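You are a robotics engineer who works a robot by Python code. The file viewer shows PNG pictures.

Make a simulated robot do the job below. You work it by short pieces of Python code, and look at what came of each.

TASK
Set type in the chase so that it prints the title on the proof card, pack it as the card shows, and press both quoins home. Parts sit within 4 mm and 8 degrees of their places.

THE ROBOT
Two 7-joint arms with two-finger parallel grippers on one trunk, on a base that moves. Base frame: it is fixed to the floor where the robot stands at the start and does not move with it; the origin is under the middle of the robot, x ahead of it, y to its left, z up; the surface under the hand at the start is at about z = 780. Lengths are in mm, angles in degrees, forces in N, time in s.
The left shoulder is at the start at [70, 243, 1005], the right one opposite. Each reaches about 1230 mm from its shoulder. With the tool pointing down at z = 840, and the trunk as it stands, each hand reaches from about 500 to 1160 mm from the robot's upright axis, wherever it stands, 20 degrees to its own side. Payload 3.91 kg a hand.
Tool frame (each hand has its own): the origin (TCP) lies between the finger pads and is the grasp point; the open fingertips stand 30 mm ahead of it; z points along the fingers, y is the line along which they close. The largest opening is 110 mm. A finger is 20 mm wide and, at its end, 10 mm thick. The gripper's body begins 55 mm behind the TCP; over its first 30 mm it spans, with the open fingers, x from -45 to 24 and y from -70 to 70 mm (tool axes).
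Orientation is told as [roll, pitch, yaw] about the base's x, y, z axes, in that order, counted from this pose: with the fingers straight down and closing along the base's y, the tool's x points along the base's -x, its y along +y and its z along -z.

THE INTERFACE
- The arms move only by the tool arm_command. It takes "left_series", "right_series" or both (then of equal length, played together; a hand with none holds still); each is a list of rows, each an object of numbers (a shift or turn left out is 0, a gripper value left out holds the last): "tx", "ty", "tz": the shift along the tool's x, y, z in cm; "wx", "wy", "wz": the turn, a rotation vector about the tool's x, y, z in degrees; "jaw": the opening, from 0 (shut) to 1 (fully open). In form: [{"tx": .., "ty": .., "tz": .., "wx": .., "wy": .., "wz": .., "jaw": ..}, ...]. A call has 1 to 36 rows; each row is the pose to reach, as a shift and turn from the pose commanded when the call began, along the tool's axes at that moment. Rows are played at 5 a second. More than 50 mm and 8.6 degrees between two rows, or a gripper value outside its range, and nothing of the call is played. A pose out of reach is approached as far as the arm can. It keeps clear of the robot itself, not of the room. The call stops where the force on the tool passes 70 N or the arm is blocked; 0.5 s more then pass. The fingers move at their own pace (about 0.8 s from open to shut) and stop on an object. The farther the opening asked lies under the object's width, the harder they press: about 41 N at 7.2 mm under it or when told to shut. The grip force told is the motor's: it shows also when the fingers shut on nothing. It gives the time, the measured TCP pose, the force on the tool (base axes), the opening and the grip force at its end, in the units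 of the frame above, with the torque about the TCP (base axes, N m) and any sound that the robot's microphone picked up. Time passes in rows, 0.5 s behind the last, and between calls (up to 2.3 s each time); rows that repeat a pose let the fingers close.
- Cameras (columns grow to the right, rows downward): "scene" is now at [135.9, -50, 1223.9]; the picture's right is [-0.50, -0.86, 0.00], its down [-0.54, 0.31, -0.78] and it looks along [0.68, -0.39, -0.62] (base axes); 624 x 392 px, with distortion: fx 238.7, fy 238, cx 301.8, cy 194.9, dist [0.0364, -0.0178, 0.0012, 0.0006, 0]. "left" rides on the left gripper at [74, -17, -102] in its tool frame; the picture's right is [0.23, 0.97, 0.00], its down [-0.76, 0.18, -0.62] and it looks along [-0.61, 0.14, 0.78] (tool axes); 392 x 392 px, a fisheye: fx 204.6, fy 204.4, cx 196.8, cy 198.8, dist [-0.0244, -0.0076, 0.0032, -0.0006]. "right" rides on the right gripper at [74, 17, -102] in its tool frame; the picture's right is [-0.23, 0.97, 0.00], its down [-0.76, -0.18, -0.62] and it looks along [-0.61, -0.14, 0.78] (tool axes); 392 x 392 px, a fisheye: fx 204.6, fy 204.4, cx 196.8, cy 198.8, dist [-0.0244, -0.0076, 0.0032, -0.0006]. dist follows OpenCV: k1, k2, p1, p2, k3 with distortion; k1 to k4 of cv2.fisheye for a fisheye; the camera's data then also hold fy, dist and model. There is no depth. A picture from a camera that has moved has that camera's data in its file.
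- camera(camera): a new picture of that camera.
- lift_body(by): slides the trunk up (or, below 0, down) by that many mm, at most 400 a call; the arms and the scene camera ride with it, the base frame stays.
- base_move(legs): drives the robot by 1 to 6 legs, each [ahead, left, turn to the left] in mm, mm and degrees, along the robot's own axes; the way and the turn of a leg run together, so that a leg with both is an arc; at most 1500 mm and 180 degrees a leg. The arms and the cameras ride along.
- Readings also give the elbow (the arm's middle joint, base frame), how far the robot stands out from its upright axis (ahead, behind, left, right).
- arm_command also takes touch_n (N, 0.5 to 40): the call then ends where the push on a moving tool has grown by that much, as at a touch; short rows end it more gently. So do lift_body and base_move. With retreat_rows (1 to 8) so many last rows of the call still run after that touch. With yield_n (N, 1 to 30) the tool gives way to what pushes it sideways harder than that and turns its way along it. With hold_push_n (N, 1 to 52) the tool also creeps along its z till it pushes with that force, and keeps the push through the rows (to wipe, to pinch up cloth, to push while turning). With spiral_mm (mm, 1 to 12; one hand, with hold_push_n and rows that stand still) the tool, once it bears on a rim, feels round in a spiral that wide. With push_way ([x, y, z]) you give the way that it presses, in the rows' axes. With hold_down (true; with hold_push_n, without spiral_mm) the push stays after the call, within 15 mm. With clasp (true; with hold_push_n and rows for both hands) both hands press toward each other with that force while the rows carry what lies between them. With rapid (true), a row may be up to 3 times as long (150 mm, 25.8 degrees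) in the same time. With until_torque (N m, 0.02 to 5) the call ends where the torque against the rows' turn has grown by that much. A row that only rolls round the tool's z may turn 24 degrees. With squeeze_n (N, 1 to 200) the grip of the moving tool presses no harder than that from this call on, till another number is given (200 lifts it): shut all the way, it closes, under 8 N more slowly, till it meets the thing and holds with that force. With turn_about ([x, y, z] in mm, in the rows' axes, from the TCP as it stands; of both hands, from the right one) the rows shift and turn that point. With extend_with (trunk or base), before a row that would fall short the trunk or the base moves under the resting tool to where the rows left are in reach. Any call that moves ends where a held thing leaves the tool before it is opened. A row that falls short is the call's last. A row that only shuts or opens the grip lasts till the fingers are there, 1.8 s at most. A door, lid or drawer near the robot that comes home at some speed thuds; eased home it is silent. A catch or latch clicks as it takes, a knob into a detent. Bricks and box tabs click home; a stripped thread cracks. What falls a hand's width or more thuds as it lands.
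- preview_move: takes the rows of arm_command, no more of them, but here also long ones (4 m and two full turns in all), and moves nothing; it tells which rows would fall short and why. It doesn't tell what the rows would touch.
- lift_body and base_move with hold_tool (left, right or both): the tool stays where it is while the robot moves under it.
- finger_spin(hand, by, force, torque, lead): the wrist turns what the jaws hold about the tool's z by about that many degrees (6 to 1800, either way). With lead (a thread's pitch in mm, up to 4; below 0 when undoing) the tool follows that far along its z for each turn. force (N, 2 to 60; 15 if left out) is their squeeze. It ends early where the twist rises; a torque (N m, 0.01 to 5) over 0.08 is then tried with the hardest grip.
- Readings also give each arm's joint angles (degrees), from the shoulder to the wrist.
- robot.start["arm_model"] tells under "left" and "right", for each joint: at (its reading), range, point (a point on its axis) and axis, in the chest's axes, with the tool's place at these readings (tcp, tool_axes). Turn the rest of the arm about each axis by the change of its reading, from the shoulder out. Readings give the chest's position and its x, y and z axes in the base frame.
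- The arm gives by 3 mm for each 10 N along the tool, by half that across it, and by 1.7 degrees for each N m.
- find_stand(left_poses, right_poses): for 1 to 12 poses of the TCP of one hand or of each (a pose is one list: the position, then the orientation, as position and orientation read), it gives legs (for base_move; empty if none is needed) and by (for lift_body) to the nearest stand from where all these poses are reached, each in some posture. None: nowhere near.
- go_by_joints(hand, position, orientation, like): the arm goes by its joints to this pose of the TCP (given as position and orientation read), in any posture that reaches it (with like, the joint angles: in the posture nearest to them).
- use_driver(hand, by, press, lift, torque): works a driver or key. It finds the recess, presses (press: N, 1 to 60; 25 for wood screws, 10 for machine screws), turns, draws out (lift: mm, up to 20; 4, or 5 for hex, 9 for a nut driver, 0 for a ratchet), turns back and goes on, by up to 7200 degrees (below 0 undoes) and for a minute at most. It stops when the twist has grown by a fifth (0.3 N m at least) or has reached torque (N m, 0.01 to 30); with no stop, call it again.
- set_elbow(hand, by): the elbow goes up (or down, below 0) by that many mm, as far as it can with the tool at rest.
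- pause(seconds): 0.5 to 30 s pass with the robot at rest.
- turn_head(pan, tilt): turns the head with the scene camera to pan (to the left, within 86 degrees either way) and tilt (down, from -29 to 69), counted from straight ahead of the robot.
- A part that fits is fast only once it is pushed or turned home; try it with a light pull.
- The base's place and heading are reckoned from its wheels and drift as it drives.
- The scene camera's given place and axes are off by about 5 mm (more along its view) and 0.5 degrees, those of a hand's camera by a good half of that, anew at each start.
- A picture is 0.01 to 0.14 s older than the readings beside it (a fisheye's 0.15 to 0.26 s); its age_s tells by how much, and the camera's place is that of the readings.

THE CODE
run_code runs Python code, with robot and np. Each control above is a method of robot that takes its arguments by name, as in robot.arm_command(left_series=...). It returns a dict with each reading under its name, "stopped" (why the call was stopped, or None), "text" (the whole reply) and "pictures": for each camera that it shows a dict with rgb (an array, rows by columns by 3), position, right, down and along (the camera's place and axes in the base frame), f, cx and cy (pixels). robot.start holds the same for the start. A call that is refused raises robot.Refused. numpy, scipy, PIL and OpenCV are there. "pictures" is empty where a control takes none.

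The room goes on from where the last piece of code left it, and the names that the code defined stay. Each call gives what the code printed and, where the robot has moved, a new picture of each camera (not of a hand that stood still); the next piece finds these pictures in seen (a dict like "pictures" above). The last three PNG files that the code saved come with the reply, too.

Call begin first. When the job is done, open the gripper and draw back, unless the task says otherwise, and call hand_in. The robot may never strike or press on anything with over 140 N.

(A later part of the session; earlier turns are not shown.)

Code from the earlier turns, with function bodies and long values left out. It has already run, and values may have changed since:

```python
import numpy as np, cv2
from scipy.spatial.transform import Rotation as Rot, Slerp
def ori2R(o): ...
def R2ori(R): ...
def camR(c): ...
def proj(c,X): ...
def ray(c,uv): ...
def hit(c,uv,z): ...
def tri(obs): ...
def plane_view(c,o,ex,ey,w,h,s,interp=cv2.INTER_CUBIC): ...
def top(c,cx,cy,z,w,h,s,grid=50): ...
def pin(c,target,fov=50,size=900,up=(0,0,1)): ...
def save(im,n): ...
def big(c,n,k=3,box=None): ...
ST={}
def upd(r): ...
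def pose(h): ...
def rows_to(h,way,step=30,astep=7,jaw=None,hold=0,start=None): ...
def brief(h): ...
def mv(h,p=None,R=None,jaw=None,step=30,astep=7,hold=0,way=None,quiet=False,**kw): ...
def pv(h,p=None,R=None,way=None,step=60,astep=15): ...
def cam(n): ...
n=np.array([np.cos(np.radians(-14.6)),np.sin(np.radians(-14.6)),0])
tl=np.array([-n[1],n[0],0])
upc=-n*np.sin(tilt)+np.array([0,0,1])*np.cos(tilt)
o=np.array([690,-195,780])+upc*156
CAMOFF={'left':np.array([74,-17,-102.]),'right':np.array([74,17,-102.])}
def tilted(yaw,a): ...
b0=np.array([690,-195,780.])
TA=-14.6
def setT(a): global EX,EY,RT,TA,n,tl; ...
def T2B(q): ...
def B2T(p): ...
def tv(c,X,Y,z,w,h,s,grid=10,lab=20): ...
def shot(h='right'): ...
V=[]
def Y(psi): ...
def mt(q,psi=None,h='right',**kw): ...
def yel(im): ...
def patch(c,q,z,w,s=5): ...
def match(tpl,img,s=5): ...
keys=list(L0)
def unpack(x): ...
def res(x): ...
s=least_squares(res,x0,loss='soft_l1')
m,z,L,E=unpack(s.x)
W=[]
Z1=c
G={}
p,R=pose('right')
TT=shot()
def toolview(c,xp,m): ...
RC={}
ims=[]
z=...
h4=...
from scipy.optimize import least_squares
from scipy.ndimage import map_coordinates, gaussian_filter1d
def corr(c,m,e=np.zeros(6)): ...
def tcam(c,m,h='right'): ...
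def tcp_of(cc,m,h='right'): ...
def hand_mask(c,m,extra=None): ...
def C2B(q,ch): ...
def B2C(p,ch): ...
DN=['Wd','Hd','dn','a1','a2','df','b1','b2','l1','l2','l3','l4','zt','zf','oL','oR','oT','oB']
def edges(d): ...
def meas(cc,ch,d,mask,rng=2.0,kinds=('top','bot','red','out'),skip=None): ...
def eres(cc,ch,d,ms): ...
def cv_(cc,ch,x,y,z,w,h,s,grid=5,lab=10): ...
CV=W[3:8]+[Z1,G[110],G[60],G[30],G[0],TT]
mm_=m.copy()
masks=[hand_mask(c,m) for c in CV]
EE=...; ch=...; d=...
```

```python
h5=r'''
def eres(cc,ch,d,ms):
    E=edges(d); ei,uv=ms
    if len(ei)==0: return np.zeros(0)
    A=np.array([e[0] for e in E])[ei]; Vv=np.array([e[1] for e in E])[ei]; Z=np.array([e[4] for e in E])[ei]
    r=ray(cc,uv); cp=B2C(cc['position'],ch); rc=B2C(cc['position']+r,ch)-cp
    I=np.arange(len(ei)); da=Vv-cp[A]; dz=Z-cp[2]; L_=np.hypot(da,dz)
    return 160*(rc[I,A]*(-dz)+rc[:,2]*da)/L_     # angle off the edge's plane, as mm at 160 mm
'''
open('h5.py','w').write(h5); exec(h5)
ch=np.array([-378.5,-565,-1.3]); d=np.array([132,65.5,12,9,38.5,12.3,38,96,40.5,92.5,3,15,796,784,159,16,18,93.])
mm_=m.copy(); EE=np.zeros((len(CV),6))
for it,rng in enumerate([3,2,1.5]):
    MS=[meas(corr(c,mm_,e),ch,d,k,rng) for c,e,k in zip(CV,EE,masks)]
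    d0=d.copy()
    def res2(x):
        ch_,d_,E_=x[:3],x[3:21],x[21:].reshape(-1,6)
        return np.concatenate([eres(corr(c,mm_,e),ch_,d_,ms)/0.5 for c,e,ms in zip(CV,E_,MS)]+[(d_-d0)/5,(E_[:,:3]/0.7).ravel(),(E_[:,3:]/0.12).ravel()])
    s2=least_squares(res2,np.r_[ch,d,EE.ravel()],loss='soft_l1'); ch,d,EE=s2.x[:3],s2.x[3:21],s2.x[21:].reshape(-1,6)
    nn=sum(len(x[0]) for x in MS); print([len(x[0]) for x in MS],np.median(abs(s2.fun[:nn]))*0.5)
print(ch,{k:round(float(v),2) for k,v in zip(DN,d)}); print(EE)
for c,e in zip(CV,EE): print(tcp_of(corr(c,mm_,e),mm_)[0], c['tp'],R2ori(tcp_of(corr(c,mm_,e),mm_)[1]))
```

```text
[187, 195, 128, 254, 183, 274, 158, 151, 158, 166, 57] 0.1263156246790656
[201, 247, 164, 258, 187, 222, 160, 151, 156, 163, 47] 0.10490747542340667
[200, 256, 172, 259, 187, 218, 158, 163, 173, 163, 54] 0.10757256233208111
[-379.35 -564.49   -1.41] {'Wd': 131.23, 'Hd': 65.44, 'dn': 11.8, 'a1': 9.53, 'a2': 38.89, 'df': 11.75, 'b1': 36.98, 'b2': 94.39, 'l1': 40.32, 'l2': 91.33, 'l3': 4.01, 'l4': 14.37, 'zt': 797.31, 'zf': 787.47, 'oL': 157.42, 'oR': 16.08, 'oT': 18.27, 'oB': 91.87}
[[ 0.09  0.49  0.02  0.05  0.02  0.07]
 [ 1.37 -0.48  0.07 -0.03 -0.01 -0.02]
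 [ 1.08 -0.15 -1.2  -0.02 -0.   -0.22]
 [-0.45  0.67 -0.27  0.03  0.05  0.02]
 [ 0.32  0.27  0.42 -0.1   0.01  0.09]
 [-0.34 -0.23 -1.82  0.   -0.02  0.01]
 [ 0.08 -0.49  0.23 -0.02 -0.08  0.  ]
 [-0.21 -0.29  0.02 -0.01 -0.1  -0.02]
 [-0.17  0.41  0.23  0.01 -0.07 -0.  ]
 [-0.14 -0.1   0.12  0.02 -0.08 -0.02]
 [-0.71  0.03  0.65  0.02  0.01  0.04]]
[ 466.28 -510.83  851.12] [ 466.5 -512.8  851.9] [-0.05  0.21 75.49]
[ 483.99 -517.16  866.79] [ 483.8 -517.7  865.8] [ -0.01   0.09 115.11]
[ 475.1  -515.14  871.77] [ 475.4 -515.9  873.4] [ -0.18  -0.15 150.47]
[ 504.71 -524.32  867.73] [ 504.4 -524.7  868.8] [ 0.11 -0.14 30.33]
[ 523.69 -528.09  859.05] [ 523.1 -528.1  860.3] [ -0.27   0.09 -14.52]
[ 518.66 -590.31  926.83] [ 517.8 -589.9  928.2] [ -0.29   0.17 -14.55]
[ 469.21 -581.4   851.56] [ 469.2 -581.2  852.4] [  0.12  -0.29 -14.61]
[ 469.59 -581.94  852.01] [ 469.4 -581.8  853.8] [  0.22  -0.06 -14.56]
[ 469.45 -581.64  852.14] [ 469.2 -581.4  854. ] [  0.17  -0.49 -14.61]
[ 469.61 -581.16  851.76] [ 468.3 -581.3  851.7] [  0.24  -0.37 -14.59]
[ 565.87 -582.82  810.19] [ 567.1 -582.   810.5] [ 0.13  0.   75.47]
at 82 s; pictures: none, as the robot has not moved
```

```python
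VC=[corr(V[vi],m,E[vi-1]) for vi in range(1,9)]
VM=[hand_mask(V[vi],m) for vi in range(1,9)]
LP={k:L[i] for i,k in enumerate(keys)}; ZL=z if False else unpack(s.x)[1]
def merged(q,z,w=30,sc=10,ang=0,views=None,masks=None):
    acc=0;ws=0; a=np.radians(ang); ey=-(EX*np.cos(a)+EY*np.sin(a)); ex=EX*np.sin(a)-EY*np.cos(a)
    for c,k in zip(views or VC,masks or VM):
        o=T2B([q[0],q[1],z]); uv=proj(c,o)
        mk=plane_view(dict(c,rgb=(1-k).astype(np.uint8)*255),o,ex,ey,w,w,sc,cv2.INTER_LINEAR)/255.
        dd=o-c['position']; wt=(160/np.linalg.norm(dd))**6
        im=plane_view(c,o,ex,ey,w,w,sc).astype(float); acc=acc+im*(mk*wt)[...,None]; ws=ws+mk*wt
    im=acc/(ws[...,None]+1e-9); bl=cv2.GaussianBlur(im,(0,0),0.7*sc); im=im+1.0*(im-bl)
    return np.clip(im,0,255).astype(np.uint8)
ims=[]
for k in keys:
    im=merged(LP[k],ZL).copy(); cv2.putText(im,k,(3,20),0,0.7,(0,255,255),2); ims.append(im)
save(np.vstack([np.hstack(ims[i:i+5]) for i in range(0,20,5)]),'a')
SP={'X1':np.array([-476.5,-753.5]),'X2':np.array([-553.,-810.5]),'X3':np.array([-531.,-903.])}
save(np.vstack([np.hstack([merged(q,zz,36,7) for zz in (799,801,803,805,807,809)]) for q in SP.values()]),'b')
print(ZL,LP)
import subprocess; print(subprocess.run('fc-list | head -30; find / -name "*.ttf" 2>/dev/null | head -30',shell=True,capture_output=True,text=True).stdout)
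```

```text
807.0094300886876 {'A1': array([-549.97, -747.53]), 'S1': array([-516.  , -752.85]), 'D': array([-416.82, -743.74]), 'U': array([-539.19, -785.33]), 'P': array([-501.6 , -783.64]), 'F': array([-463.09, -781.5 ]), 'T': array([-426.23, -780.21]), 'C': array([-522.82, -815.55]), 'S2': array([-491.67, -804.91]), 'G': array([-461.78, -815.12]), 'O': array([-432.29, -819.57]), 'N': array([-532.4 , -850.39]), 'E': array([-494.79, -851.14]), 'H': array([-460.87, -848.64]), 'B': array([-422.14, -846.55]), 'R1': array([-495.43, -891.14]), 'M': array([-458.86, -882.93]), 'A2': array([-425.73, -886.46]), 'A3': array([-494.75, -929.84]), 'R2': array([-434.77, -923.9 ])}
at 82 s; pictures: a.png, b.png
```

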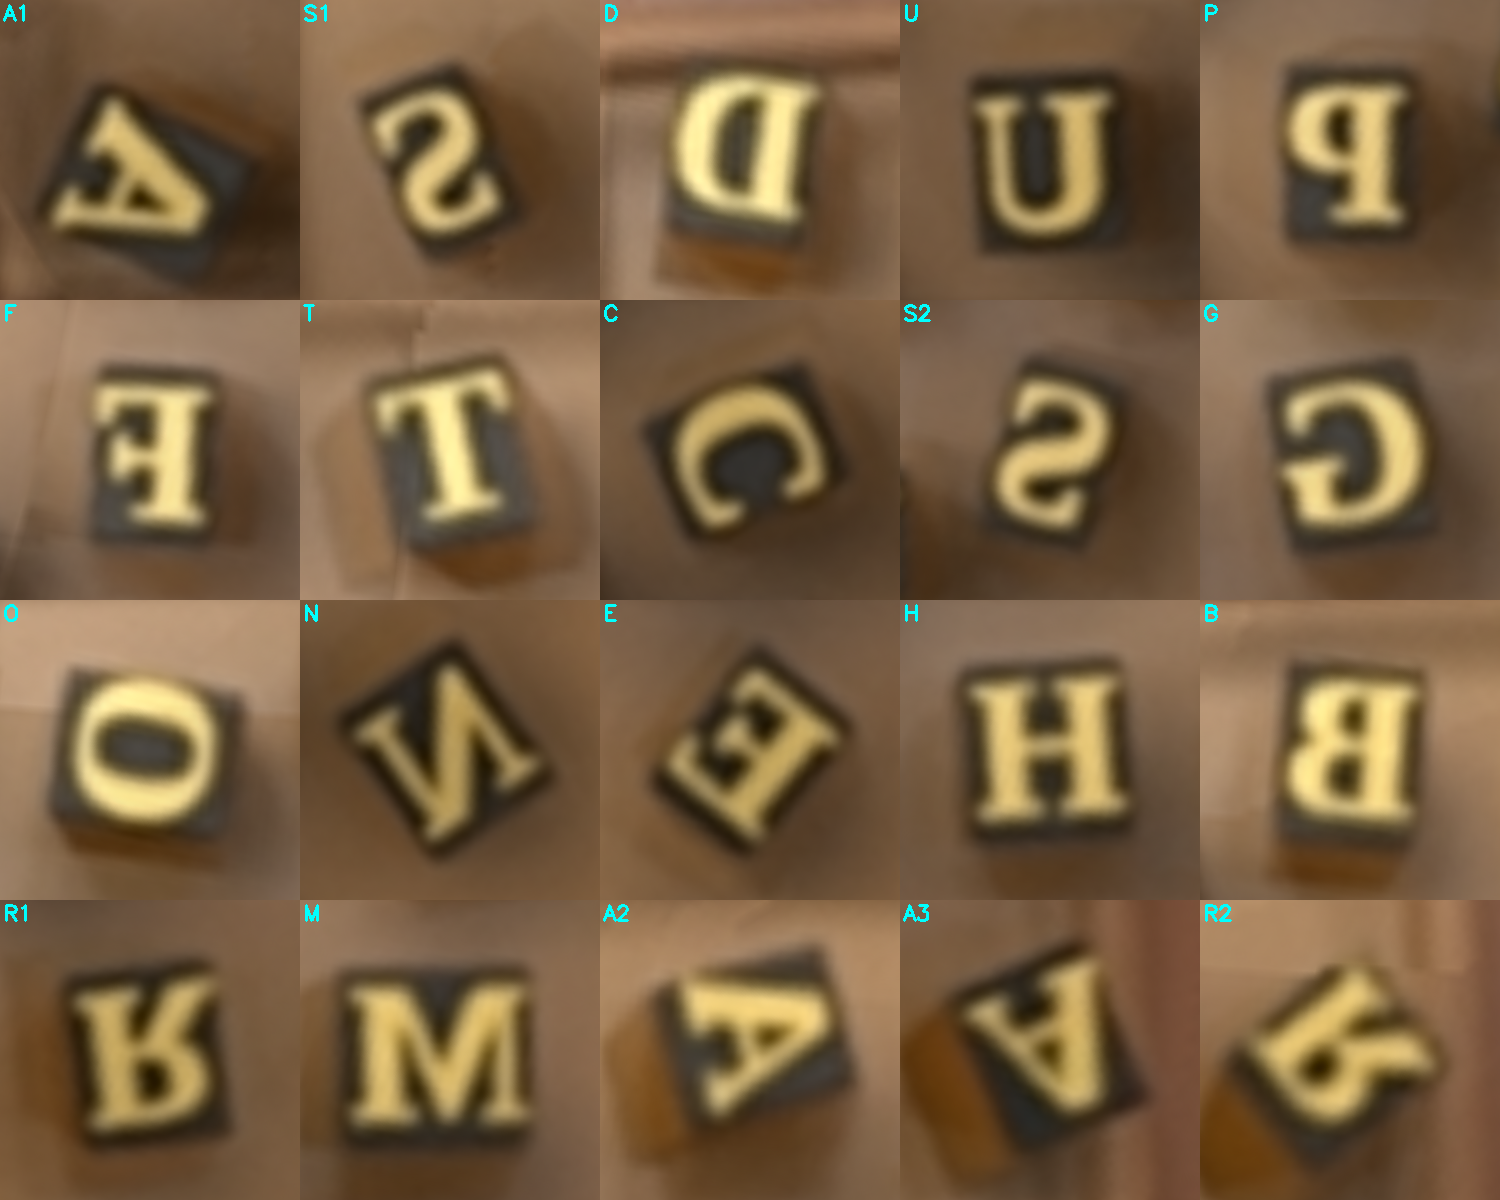

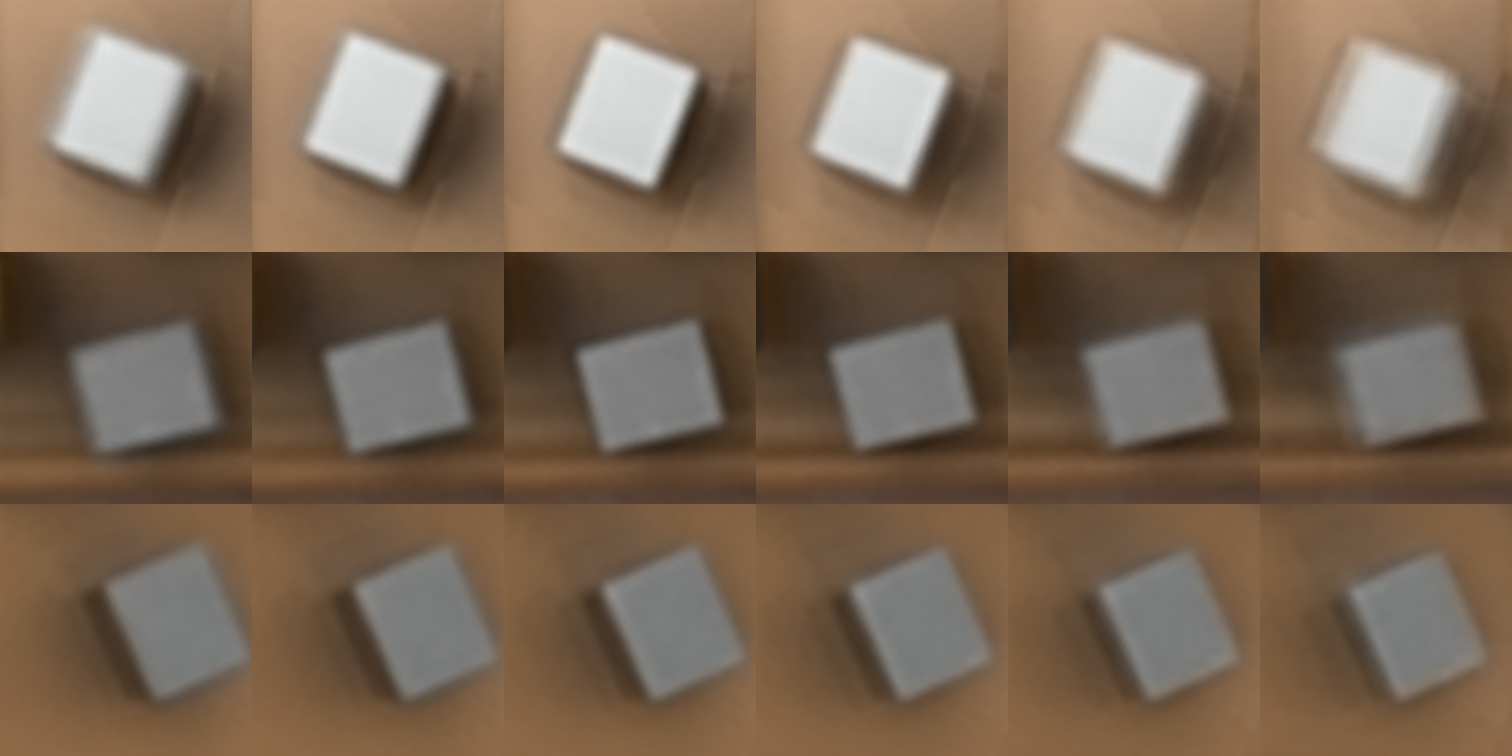

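```python
h6=r'''
CMD={}
def sync(h='right'):
    CMD[h]=pose(h)
def go(p=None,R=None,h='right',jaw=None,step=30,astep=7,hold=0,way=None,quiet=True,**kw):
    """move from the tracked commanded pose"""
    way=way or [(p,R)]
    rows=rows_to(h,way,step,astep,jaw,hold,start=CMD[h])
    p0,Ra=CMD[h]
    r=upd(robot.arm_command(**{h+'_series':rows},**kw))
    l=rows[-1]
    if r['stopped'] or 'short' in r['text'] or any(k in kw for k in('hold_push_n','yield_n')):
        sync(h); brief(h)
    else:
        CMD[h]=(p0+Ra@np.array([l['tx'],l['ty'],l['tz']])*10,Ra@Rot.from_rotvec([l['wx'],l['wy'],l['wz']],degrees=True).as_matrix())
        ex=[x for x in r['text'].split('\n') if not x.startswith(('t:','left_','right_','trunk travel','robot x','stands out','chest ','head pan','right joints allow','left joints allow'))]
        if not quiet: brief(h)
        elif ex: print('  >>',ex)
    return r
def Y(psi): return ori2R([0,0,psi+TA])
def gt(q,psi=None,**kw): return go(T2B(q),None if psi is None else Y(psi),**kw)
'''
open('h6.py','w').write(h6); exec(h6)
sync()
LOG=[]
def sh(h='right'):
    c=shot(h); c['cmd']=CMD[h]; LOG.append(c); return c
gt([-440,-640,870],90,jaw=110,hold=1)
K=[]
for q,psi in [([-570,-630,860],90),([-500,-630,860],90),([-600,-680,860],0),([-560,-640,860],-45),([-400,-540,860],0),([-400,-490,860],0),([-380,-470,860],90),([-380,-520,860],135)]:
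    gt(q,psi,hold=1); c=sh(); K.append(c)
    p_,R_=tcp_of(corr(c,m),m); print(p_-CMD['right'][0],c['tp']-CMD['right'][0],Rot.from_matrix(R_@CMD['right'][1].T).as_rotvec(degrees=True),ST['right_elbow'])
save(np.hstack([tv(corr(c,m),-605,-635,796,70,160,6,grid=10) for c in K[:4]]),'a')
save(np.vstack([tv(corr(c,m),-365,-487,796,170,50,6,grid=10) for c in K[4:]]),'b')
```

```text
[ 0.05  4.93 -3.19] [-0.38  3.9  -2.2 ] [0.11 0.04 0.01] [34.1, -761.1, 1315.4]
[-0.97  3.09 -2.22] [-0.62  2.06 -1.  ] [-0.06  0.07  0.02] [48.8, -766.4, 1284.6]
[ 0.92  1.74 -0.64] [-0.    2.33 -0.1 ] [ 0.4   0.17 -0.17] [52.9, -770.7, 1284.9]
[-1.35  2.75  0.14] [-2.28  2.84  0.6 ] [-0.06  0.33  0.11] [45.8, -756.1, 1317.9]
[0.54 1.75 1.46] [0.36 2.3  1.9 ] [-0.15  0.03 -0.15] [58.1, -762.8, 1307.8]
[-1.75  2.39  0.39] [-1.45  2.2  -0.5 ] [-0.19  0.03  0.2 ] [38.6, -748.8, 1347.5]
t=97.2 right p=[360.6, -489.1, 861.1] o=[0.4, -0.1, 61.9] F=[0.8, 0.0, -0.1] M=[-0.01, -0.03, 0.0] w=109.9 gf=0.0 el=[53.5, -744.8, 1361.2] j=[12.4, 115.1, -43.7, 144.7, 80.4, -52.9, -16.2] stop=None
   >> right hand out of reach, approached as far as the arm can: row 12 (row 12: joint 4 at its end (1 is at the shoulder); short by 4.0 mm and 7.0 degrees) | right joints allow a turn about the tool's z of: [190.0, -170.0]
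[ 1.69  0.81 -1.39] [0. 0. 0.] [-0.07 -0.07 -0.15] [53.5, -744.8, 1361.2]
[ 0.78  0.94 -0.91] [1.48 1.01 2.6 ] [-0.02  0.02 -0.34] [76.9, -752.2, 1335.3]
at 99 s; pictures: scene, right, a.png, b.png
```

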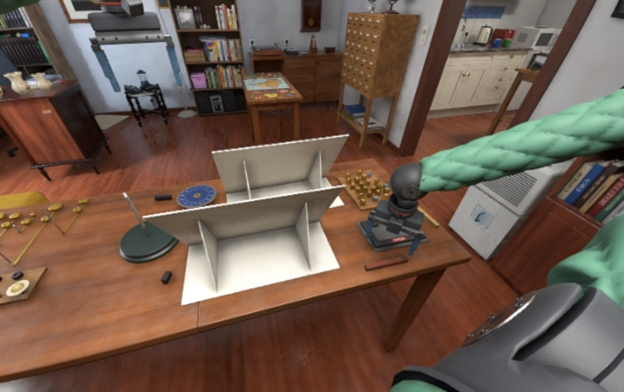

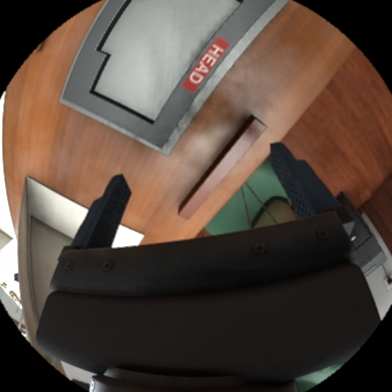

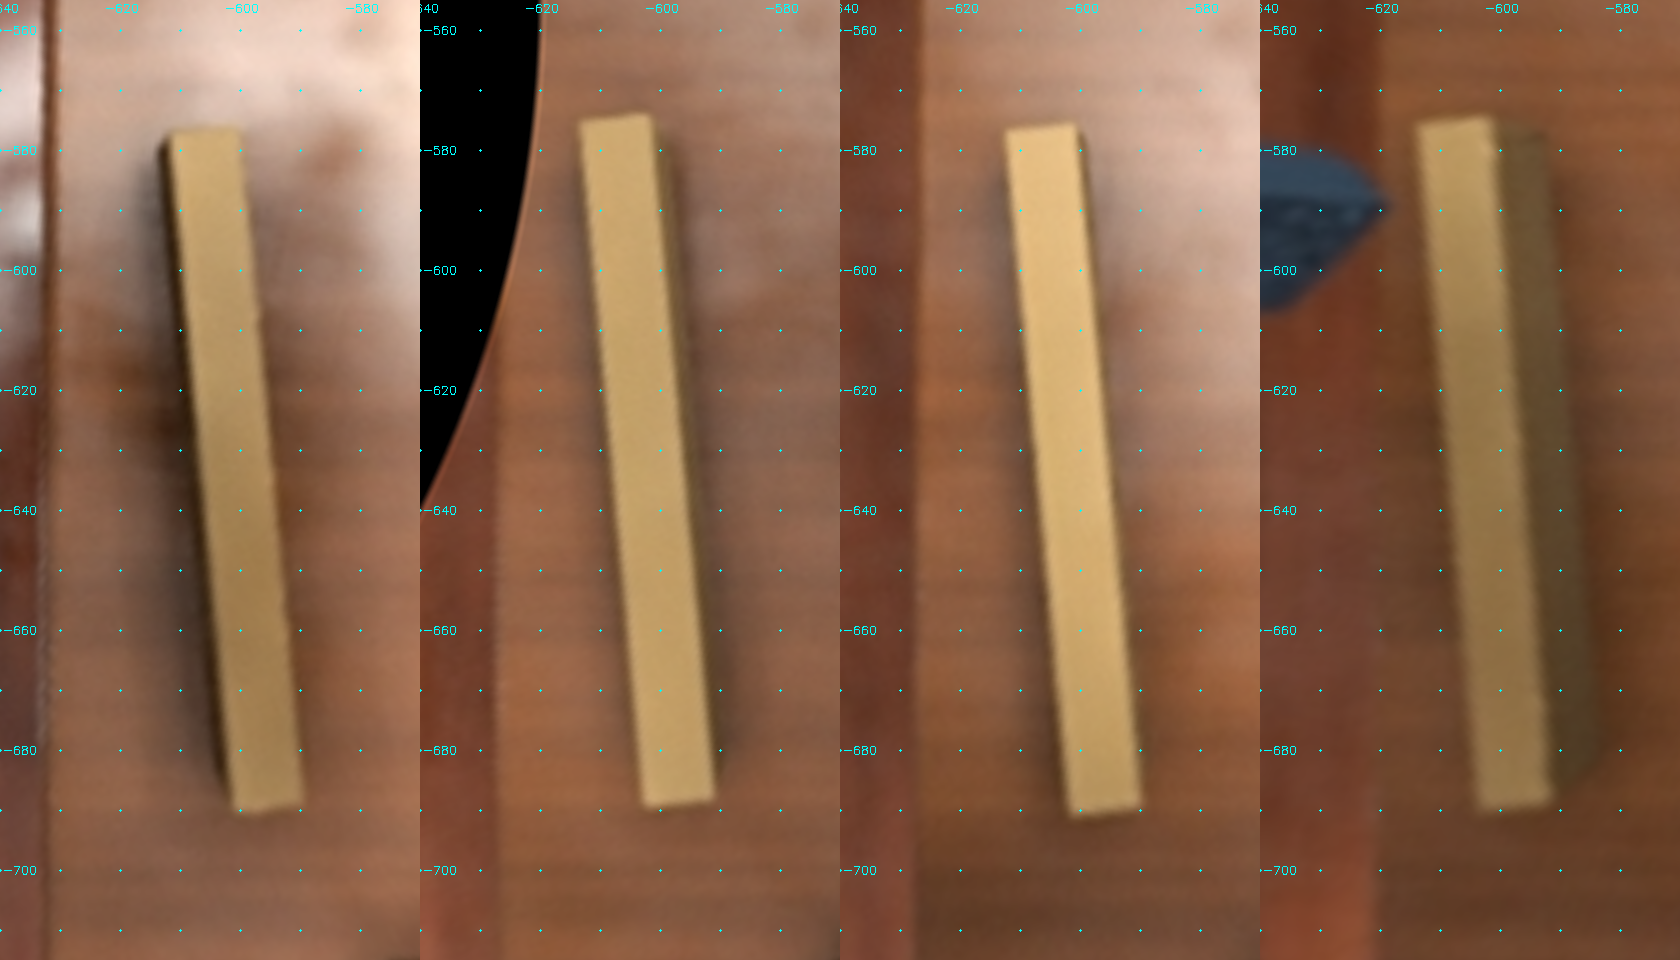

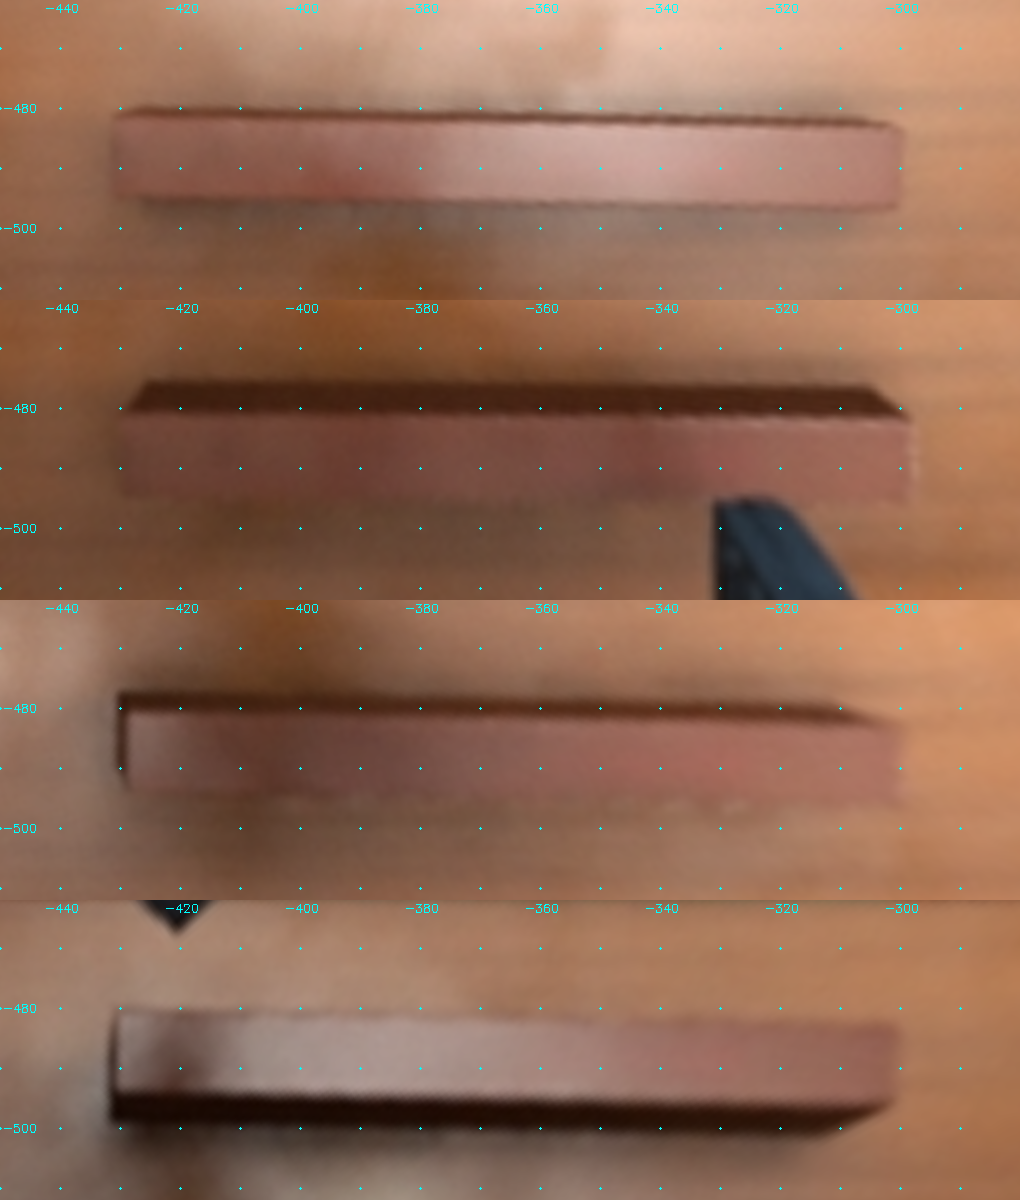

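```python
h7=r'''
def locate(c,skip=None,extra=None,rngs=(3,1.5,1.2),kinds=('top','bot','red','out'),e0=None):
    k=hand_mask(c,m,extra); e=np.zeros(6) if e0 is None else e0.copy()
    for rng in rngs:
        ms=meas(corr(c,m,e),ch,d,k,rng,kinds,skip)
        f=lambda x: np.r_[eres(corr(c,m,x),ch,d,ms)/0.4,x[:3]/1.5,x[3:]/np.array([.12,.12,.25])]
        s_=least_squares(f,e,loss='soft_l1'); e=s_.x
    cc=corr(c,m,e); p_,R_=tcp_of(cc,m); nn=len(ms[0])
    cc['q']=B2C(p_,ch); cc['pB']=p_; cc['RB']=R_; cc['e']=e; cc['n']=nn; cc['med']=float(np.median(abs(s_.fun[:nn]))*0.4) if nn else 9
    o_=R2ori(R_); cc['psi']=(o_[2]-TA-ch[2]+180)%360-180; cc['rp']=o_[:2]
    return cc
def gc(q,psi=None,**kw): return go(C2B(q,ch),None if psi is None else Y(psi+ch[2]),**kw)
def cq(): return B2C(CMD['right'][0],ch)
'''
open('h7.py','w').write(h7); exec(h7)
gc([-30,-20,880],90,jaw=18,hold=1)
def probe(tag):
    c=sh(); cc=locate(c); print(tag,'cmd',cq(),'vis-cmd',cc['q']-cq(),'read-cmd',B2C(c['tp'],ch)-cq(),'psi %.2f'%cc['psi'],cc['rp'],cc['n'],round(cc['med'],2),ST['t']); return cc
for q in [[-10,-10,855],None,[-10,-10,845],[-10,-10,835],None,[-11,-10,835],[-12,-10,835],[-11,-10,835],[-11,-9,835],[-11,-10,835],[-11,-10,850],[-40,-10,850],[-40,-10,835]]:
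    if q is None: upd(robot.pause(seconds=1.5))
    else: gc(q,90,step=6,hold=1)
    cc=probe(q is None)
```

```text
False cmd [-10. -10. 855.] vis-cmd [-0.69 -1.98  0.34] read-cmd [ 0.1  -1.22  0.3 ] psi 89.98 [-0.12 -0.22] 216 0.1 102.7
True cmd [-10. -10. 855.] vis-cmd [ 0.29 -1.31 -0.33] read-cmd [-0.38 -1.36  1.4 ] psi 90.01 [-0.19 -0.29] 216 0.1 104.2
False cmd [-10. -10. 845.] vis-cmd [ 0.36 -2.07  0.92] read-cmd [-0.25 -2.88  0.5 ] psi 90.00 [-0.12 -0.32] 202 0.11 105.0
False cmd [-10. -10. 835.] vis-cmd [ 0.65 -1.15  0.25] read-cmd [ 1.08 -0.63 -0.5 ] psi 90.04 [-0.06 -0.25] 165 0.1 105.7
True cmd [-10. -10. 835.] vis-cmd [ 1.3  -0.9  -0.58] read-cmd [ 1.17 -0.6  -0.3 ] psi 90.05 [-0.04 -0.3 ] 164 0.1 107.2
False cmd [-11. -10. 835.] vis-cmd [ 0.66 -1.02 -0.48] read-cmd [ 0.51 -0.97 -0.3 ] psi 89.99 [-0.1  -0.25] 161 0.11 108.1
False cmd [-12. -10. 835.] vis-cmd [ 0.37 -1.3  -1.07] read-cmd [-0.8  -0.91  0.1 ] psi 90.00 [-0.12 -0.28] 159 0.1 108.8
False cmd [-11. -10. 835.] vis-cmd [-0.69 -1.57 -1.88] read-cmd [ 0.32 -0.3  -0.3 ] psi 90.01 [-0.15 -0.27] 159 0.11 109.3
False cmd [-11.  -9. 835.] vis-cmd [ 0.38 -2.17 -1.72] read-cmd [-0.41 -2.03 -1.5 ] psi 89.99 [-0.19 -0.26] 157 0.1 109.8
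False cmd [-11. -10. 835.] vis-cmd [ 0.45 -0.79 -2.18] read-cmd [-0.66 -0.17 -0.9 ] psi 89.99 [-0.11 -0.28] 158 0.1 110.4
False cmd [-11. -10. 850.] vis-cmd [ 0.33 -1.01 -2.71] read-cmd [-1.32 -0.77 -0.2 ] psi 90.02 [-0.2  -0.28] 203 0.11 111.4
False cmd [-40. -10. 850.] vis-cmd [ 0.36 -1.08 -0.17] read-cmd [-0.42 -0.72  1.6 ] psi 89.98 [-0.22 -0.29] 180 0.12 112.9
False cmd [-40. -10. 835.] vis-cmd [ 0.46 -1.36  2.12] read-cmd [-0.34 -1.73  1.  ] psi 89.92 [-0.16 -0.23] 176 0.1 113.7
at 114 s; pictures: scene, right
```

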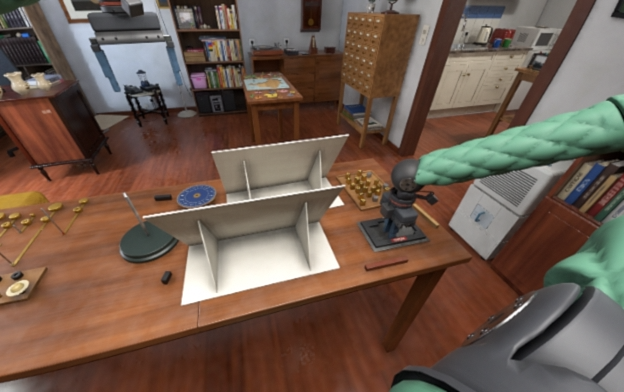

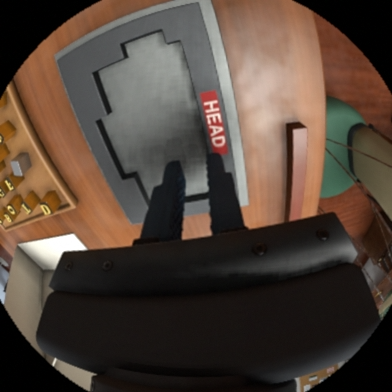

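```python
gc([-40,-10,880],90)
init={'A1':((149,181),(162,76),14.5),'S1':((143,161),(-65,-162),11.3),'D':((143,155),(15,-175),14.5),'U':((148,162),(-8,-178),15),'P':((152,155),(0,-1),13),'F':((155,158),(5,-178),12.7),'T':((152,155),(-36,-178),14.3),'C':((147,154),(-163,63),13),'S2':((155,153),(43,-166),11.3),'G':((152,154),(-25,-178),14.5),'O':((147,154),(175,27),14.7),'N':((146,148),(97,135),14.5),'E':((154,153),(108,-132),12.5),'H':((145,150),(-8,-175),16.5),'B':((153,155),(10,-178),13.7),'R1':((149,155),(17,175),14.7),'M':((138,158),(0,-1),19.5),'A2':((153,140),(170,-46),14.7),'A3':((148,149),(70,160),14.7),'R2':((142,163),(-125,110),14.7)}
SO={}
for k,((u,v),(a,b),w) in init.items():
    SO[k]=dict(q=LP[k]+np.array([-(v-150)/10,-(u-150)/10]),phi=np.degrees(np.arctan2(-a,-b)),w=w,z=ZL-0.5,L=18)
for k,((u,v),(a,b)) in {'X1':((124,112),(45,-115)),'X2':((146,136),(120,-32)),'X3':((165,120),(-50,-112))}.items():
    SO[k]=dict(q=SP[k]+np.array([-(v-126)/7,-(u-126)/7]),phi=np.degrees(np.arctan2(-a,-b)),w=14.8,z=803,L=18)
def chroma(im):
    im=im.astype(float); return (im[...,0]-im[...,2])/(im.sum(2)+20)
def fitrect(im,w,Lb,sc,rng=1.5):
    """im upright, centred. returns dx(right),dy(up),dang(ccw),w,L"""
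    g=chroma(im); H,W_=g.shape; ts=np.arange(-rng-.6,rng+.61,0.1); rows=[];rhs=[]
    for ax,s_,half,oh in [(0,1,w/2,Lb/2),(0,-1,w/2,Lb/2),(1,1,Lb/2,w/2),(1,-1,Lb/2,w/2)]:
        for t in np.arange(-oh+1.5,oh-1.4,0.75):
            a=s_*(half+ts); x,y=(a,t+0*a) if ax==0 else (t+0*a,a)
            pr=map_coordinates(g,[H/2-y*sc,W_/2+x*sc],order=1); gr=gaussian_filter1d(pr,2.5,order=1,mode='nearest'); i=6+np.argmax(gr[6:-6])
            if i<=6 or i>=len(ts)-7: continue
            wt=np.clip(gr[i]/0.006,0,1)**2
            r_=[1,0,-t,s_/2,0] if ax==0 else [0,1,t,0,s_/2]
            rows.append(np.array(r_)*wt); rhs.append(s_*ts[i]*wt)
    A=np.array(rows).reshape(-1,5);b=np.array(rhs)
    x=least_squares(lambda x:np.r_[(A@x-b)/0.15,x[3]/0.3,x[4]/0.1,x[0]/3,x[1]/3,x[2]/.2],np.zeros(5),loss='soft_l1').x
    return x[0],x[1],np.degrees(x[2]),w+x[3],Lb+x[4]
ims=[]
for k,o_ in SO.items():
    for it in range(3):
        im=merged(o_['q'],o_['z'],28,10,o_['phi']); dx,dy,da,w_,L_=fitrect(im,o_['w'],18,10)
        a=np.radians(o_['phi']); o_['q']=o_['q']+dx*np.array([np.sin(a),-np.cos(a)])+dy*np.array([np.cos(a),np.sin(a)]); o_['phi']+=da
    o_['wf']=w_
    im=merged(o_['q'],o_['z'],28,10,o_['phi']).copy(); cv2.putText(im,k,(3,20),0,0.7,(0,255,255),2)
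    for sx in(-1,1):
        for sy in(-1,1): cv2.drawMarker(im,(int(140+sx*w_*5),140+sy*90),(0,255,0),cv2.MARKER_CROSS,14,1)
    ims.append(im); print(k,o_['q'],round(o_['phi'],1),round(w_,2),round(L_,2))
ims.append(ims[0]*0)
save(np.vstack([np.hstack(ims[i:i+6]) for i in range(0,24,6)]),'a')
```

```text
A1 [-553.79 -747.73] -115.9 13.22 16.64
S1 [-518.09 -752.37] 24.1 9.54 17.05
D [-417.28 -743.02] -8.6 12.99 16.89
U [-538.86 -785.98] 3.0 14.1 17.93
P [-500.85 -784.11] 3.0 12.68 17.98
F [-464.67 -782.78] -14.2 11.49 17.36
T [-427.05 -780.44] 11.7 13.0 16.59
C [-523.56 -813.64] 110.6 12.09 17.73
S2 [-492.76 -805.  ] -17.9 9.6 17.92
G [-463.38 -815.73] 9.5 13.43 17.78
O [-432.79 -818.52] -97.6 13.64 17.96
N [-533.66 -850.97] -144.3 12.0 18.0
E [-493.44 -852.11] -41.7 10.99 17.99
H [-462.24 -848.01] 4.3 14.07 17.57
B [-423.18 -846.35] -3.8 11.55 16.79
R1 [-497.55 -890.76] -172.6 12.69 17.91
M [-460.73 -882.61] 2.0 19.54 17.58
A2 [-424.86 -886.6 ] -75.4 13.27 16.45
A3 [-493.27 -929.11] -153.3 12.88 18.02
R2 [-437.07 -922.74] 132.5 14.17 16.91
X1 [-474.39 -753.28] -21.2 16.59 19.19
X2 [-554.16 -813.35] -76.4 16.51 19.25
X3 [-529.93 -909.01] 24.2 16.0 18.89
at 115 s; pictures: scene, right, a.png
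```

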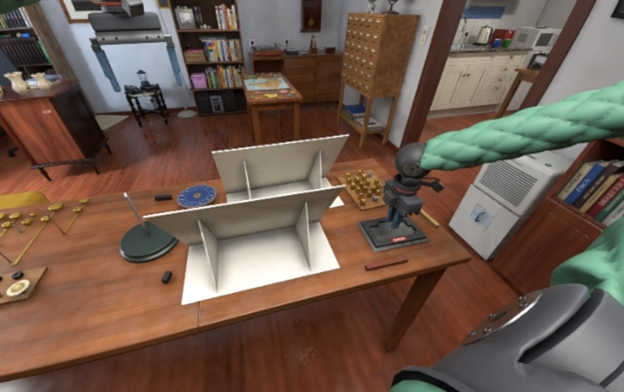

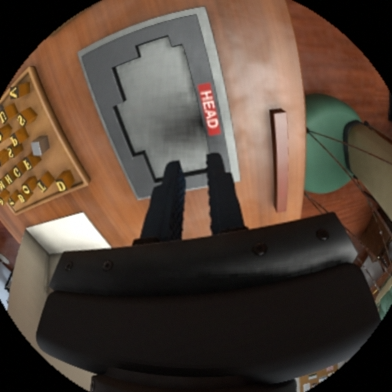

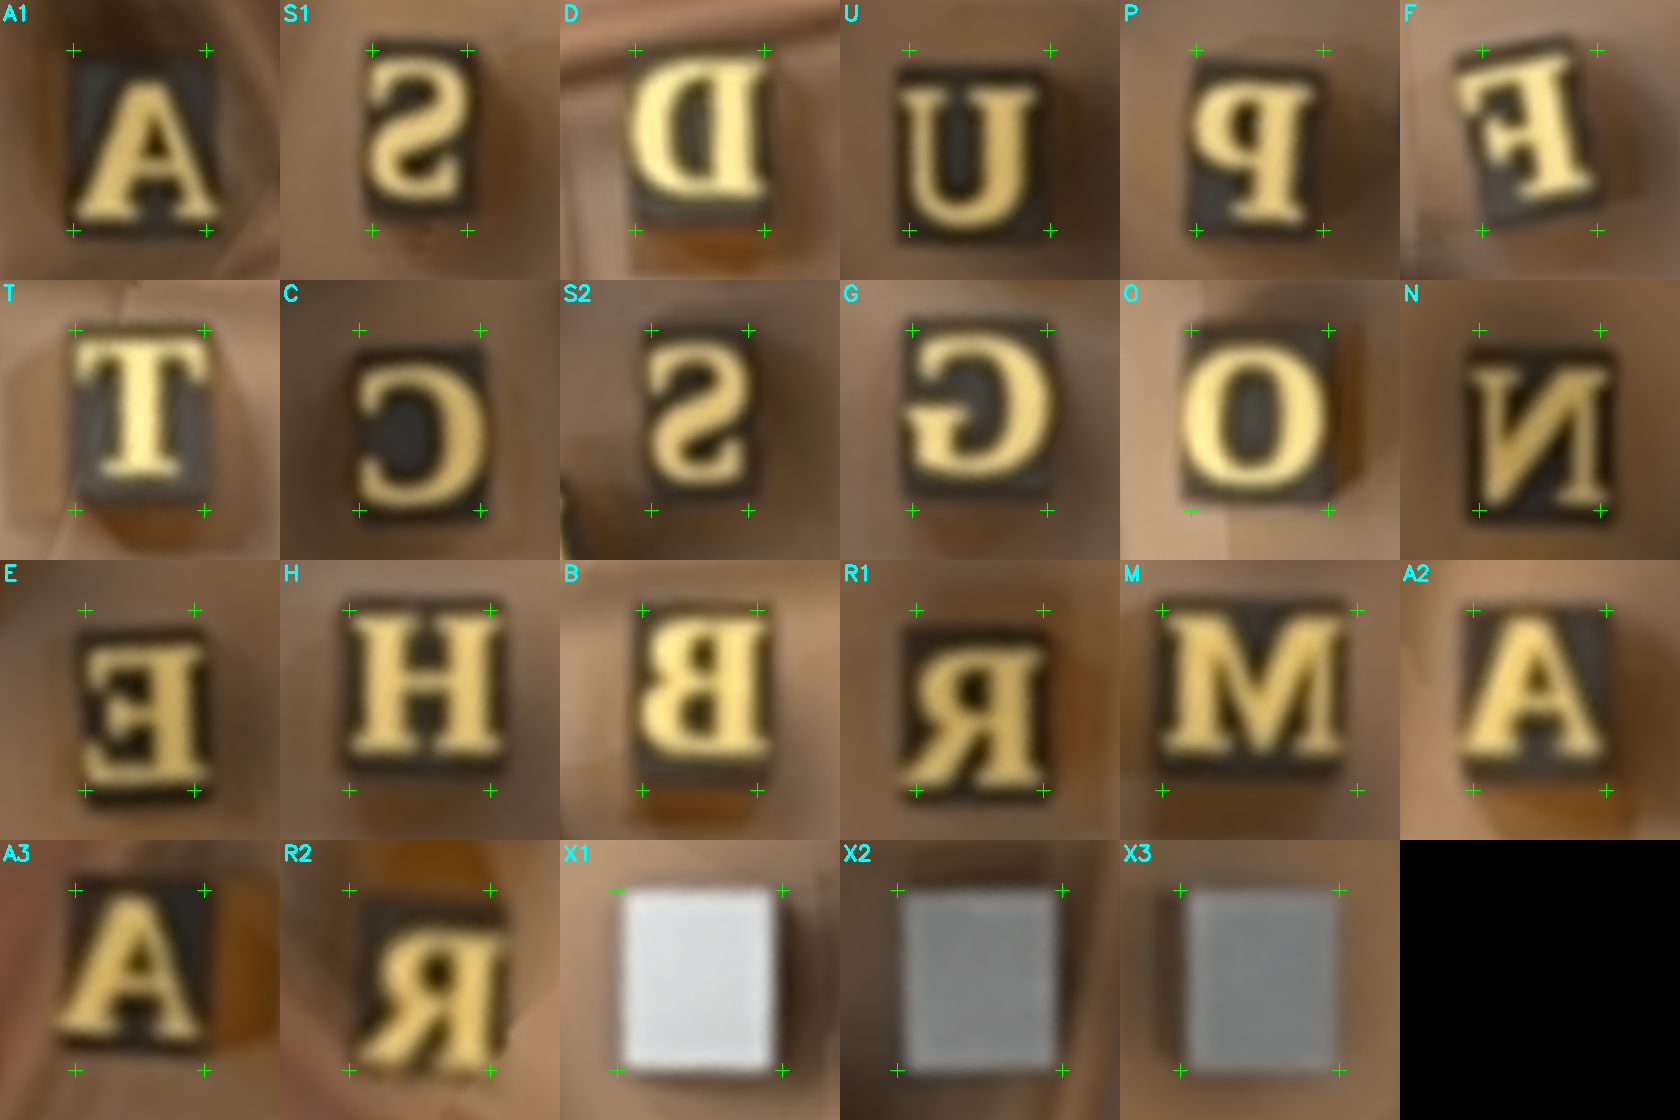

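```python
for k,((u,v),(a,b),w) in init.items():
    o_=SO[k]; o_.update(q=LP[k]+np.array([-(v-150)/10,-(u-150)/10]),phi=np.degrees(np.arctan2(-a,-b)))
    for it in range(2):
        im=merged(o_['q'],ZL,24,10,o_['phi']); g=im[...,1].astype(float); g=g[25:-25,15:-15] if k=='M' else g[25:-25,120-int(w*5)-5:120+int(w*5)+5]
        mk=(g>0.5*(np.percentile(g,97)+np.percentile(g,10))+15).astype(np.uint8)
        nl,lab,st,_=cv2.connectedComponentsWithStats(mk); i=1+np.argmax(st[1:,4]); x,y,ww,hh=st[i,:4]
        dx=(x+ww/2-0.5-g.shape[1]/2)/10; dy=-(y+hh/2-0.5-g.shape[0]/2)/10
        a_=np.radians(o_['phi']); 
        if it==0: print(k,round(dx,2),round(dy,2),ww,hh)
        if abs(dx)<1 and abs(dy)<1: o_['q']=o_['q']+dx*np.array([np.sin(a_),-np.cos(a_)])+dy*np.array([np.cos(a_),np.sin(a_)])
    o_['z']=ZL
sync('left')
mv('left',way=[([760,-170,1220],[0,0,150])],quiet=True)
R=tilted(154,33); PR=[]
cp=b0+n*20+np.array([0,0,400])+tl*-100
mv('left',cp-R@CAMOFF['left'],R,quiet=True)
for dd in [(20,345,-100),(15,345,-110),(20,348,-90)]:
    cp=b0+n*dd[0]+np.array([0,0,dd[1]])+tl*dd[2]; p=cp-R@CAMOFF['left']; print((p+30*R[:,2]-b0)@n,(p+30*R[:,2])[2])
    mv('left',p,R,hold=2,quiet=True); PR.append(cam('left'))
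o3=o+tl*-118+upc*68
save(np.vstack([plane_view(c,o3,tl,-upc,170,80,9) for c in PR[:2]]),'a')
ims=[merged(SO[k]['q'],ZL,22,20,SO[k]['phi']+r_) for k in('S1','S2') for r_ in (0,180)]
save(np.hstack([i[:,::-1] for i in ims]),'b')
```

```text
A1 0.95 -0.5 130 131
S1 -0.55 0.2 92 133
D -0.35 0.95 126 134
U -0.4 -0.1 121 133
P -0.9 0.2 107 131
F -0.75 0.5 106 131
T 0.0 0.8 123 131
C 0.5 0.1 117 133
S2 -0.25 -0.1 92 133
G -0.05 0.2 134 133
O -0.7 -0.35 139 132
N 0.1 0.15 121 130
E -0.65 0.05 112 130
H 0.2 0.25 135 132
B -0.4 0.7 115 131
R1 -0.2 -0.2 125 133
M -0.1 0.45 161 130
A2 -1.0 1.1 127 131
A3 -1.1 -0.15 131 132
R2 0.75 -0.9 122 131
-114.67139486179501 1054.5987736223162
-119.67139486179502 1054.5987736223162
-114.671394861795 1057.5987736223162
at 124 s; pictures: scene, left, a.png, b.png
```

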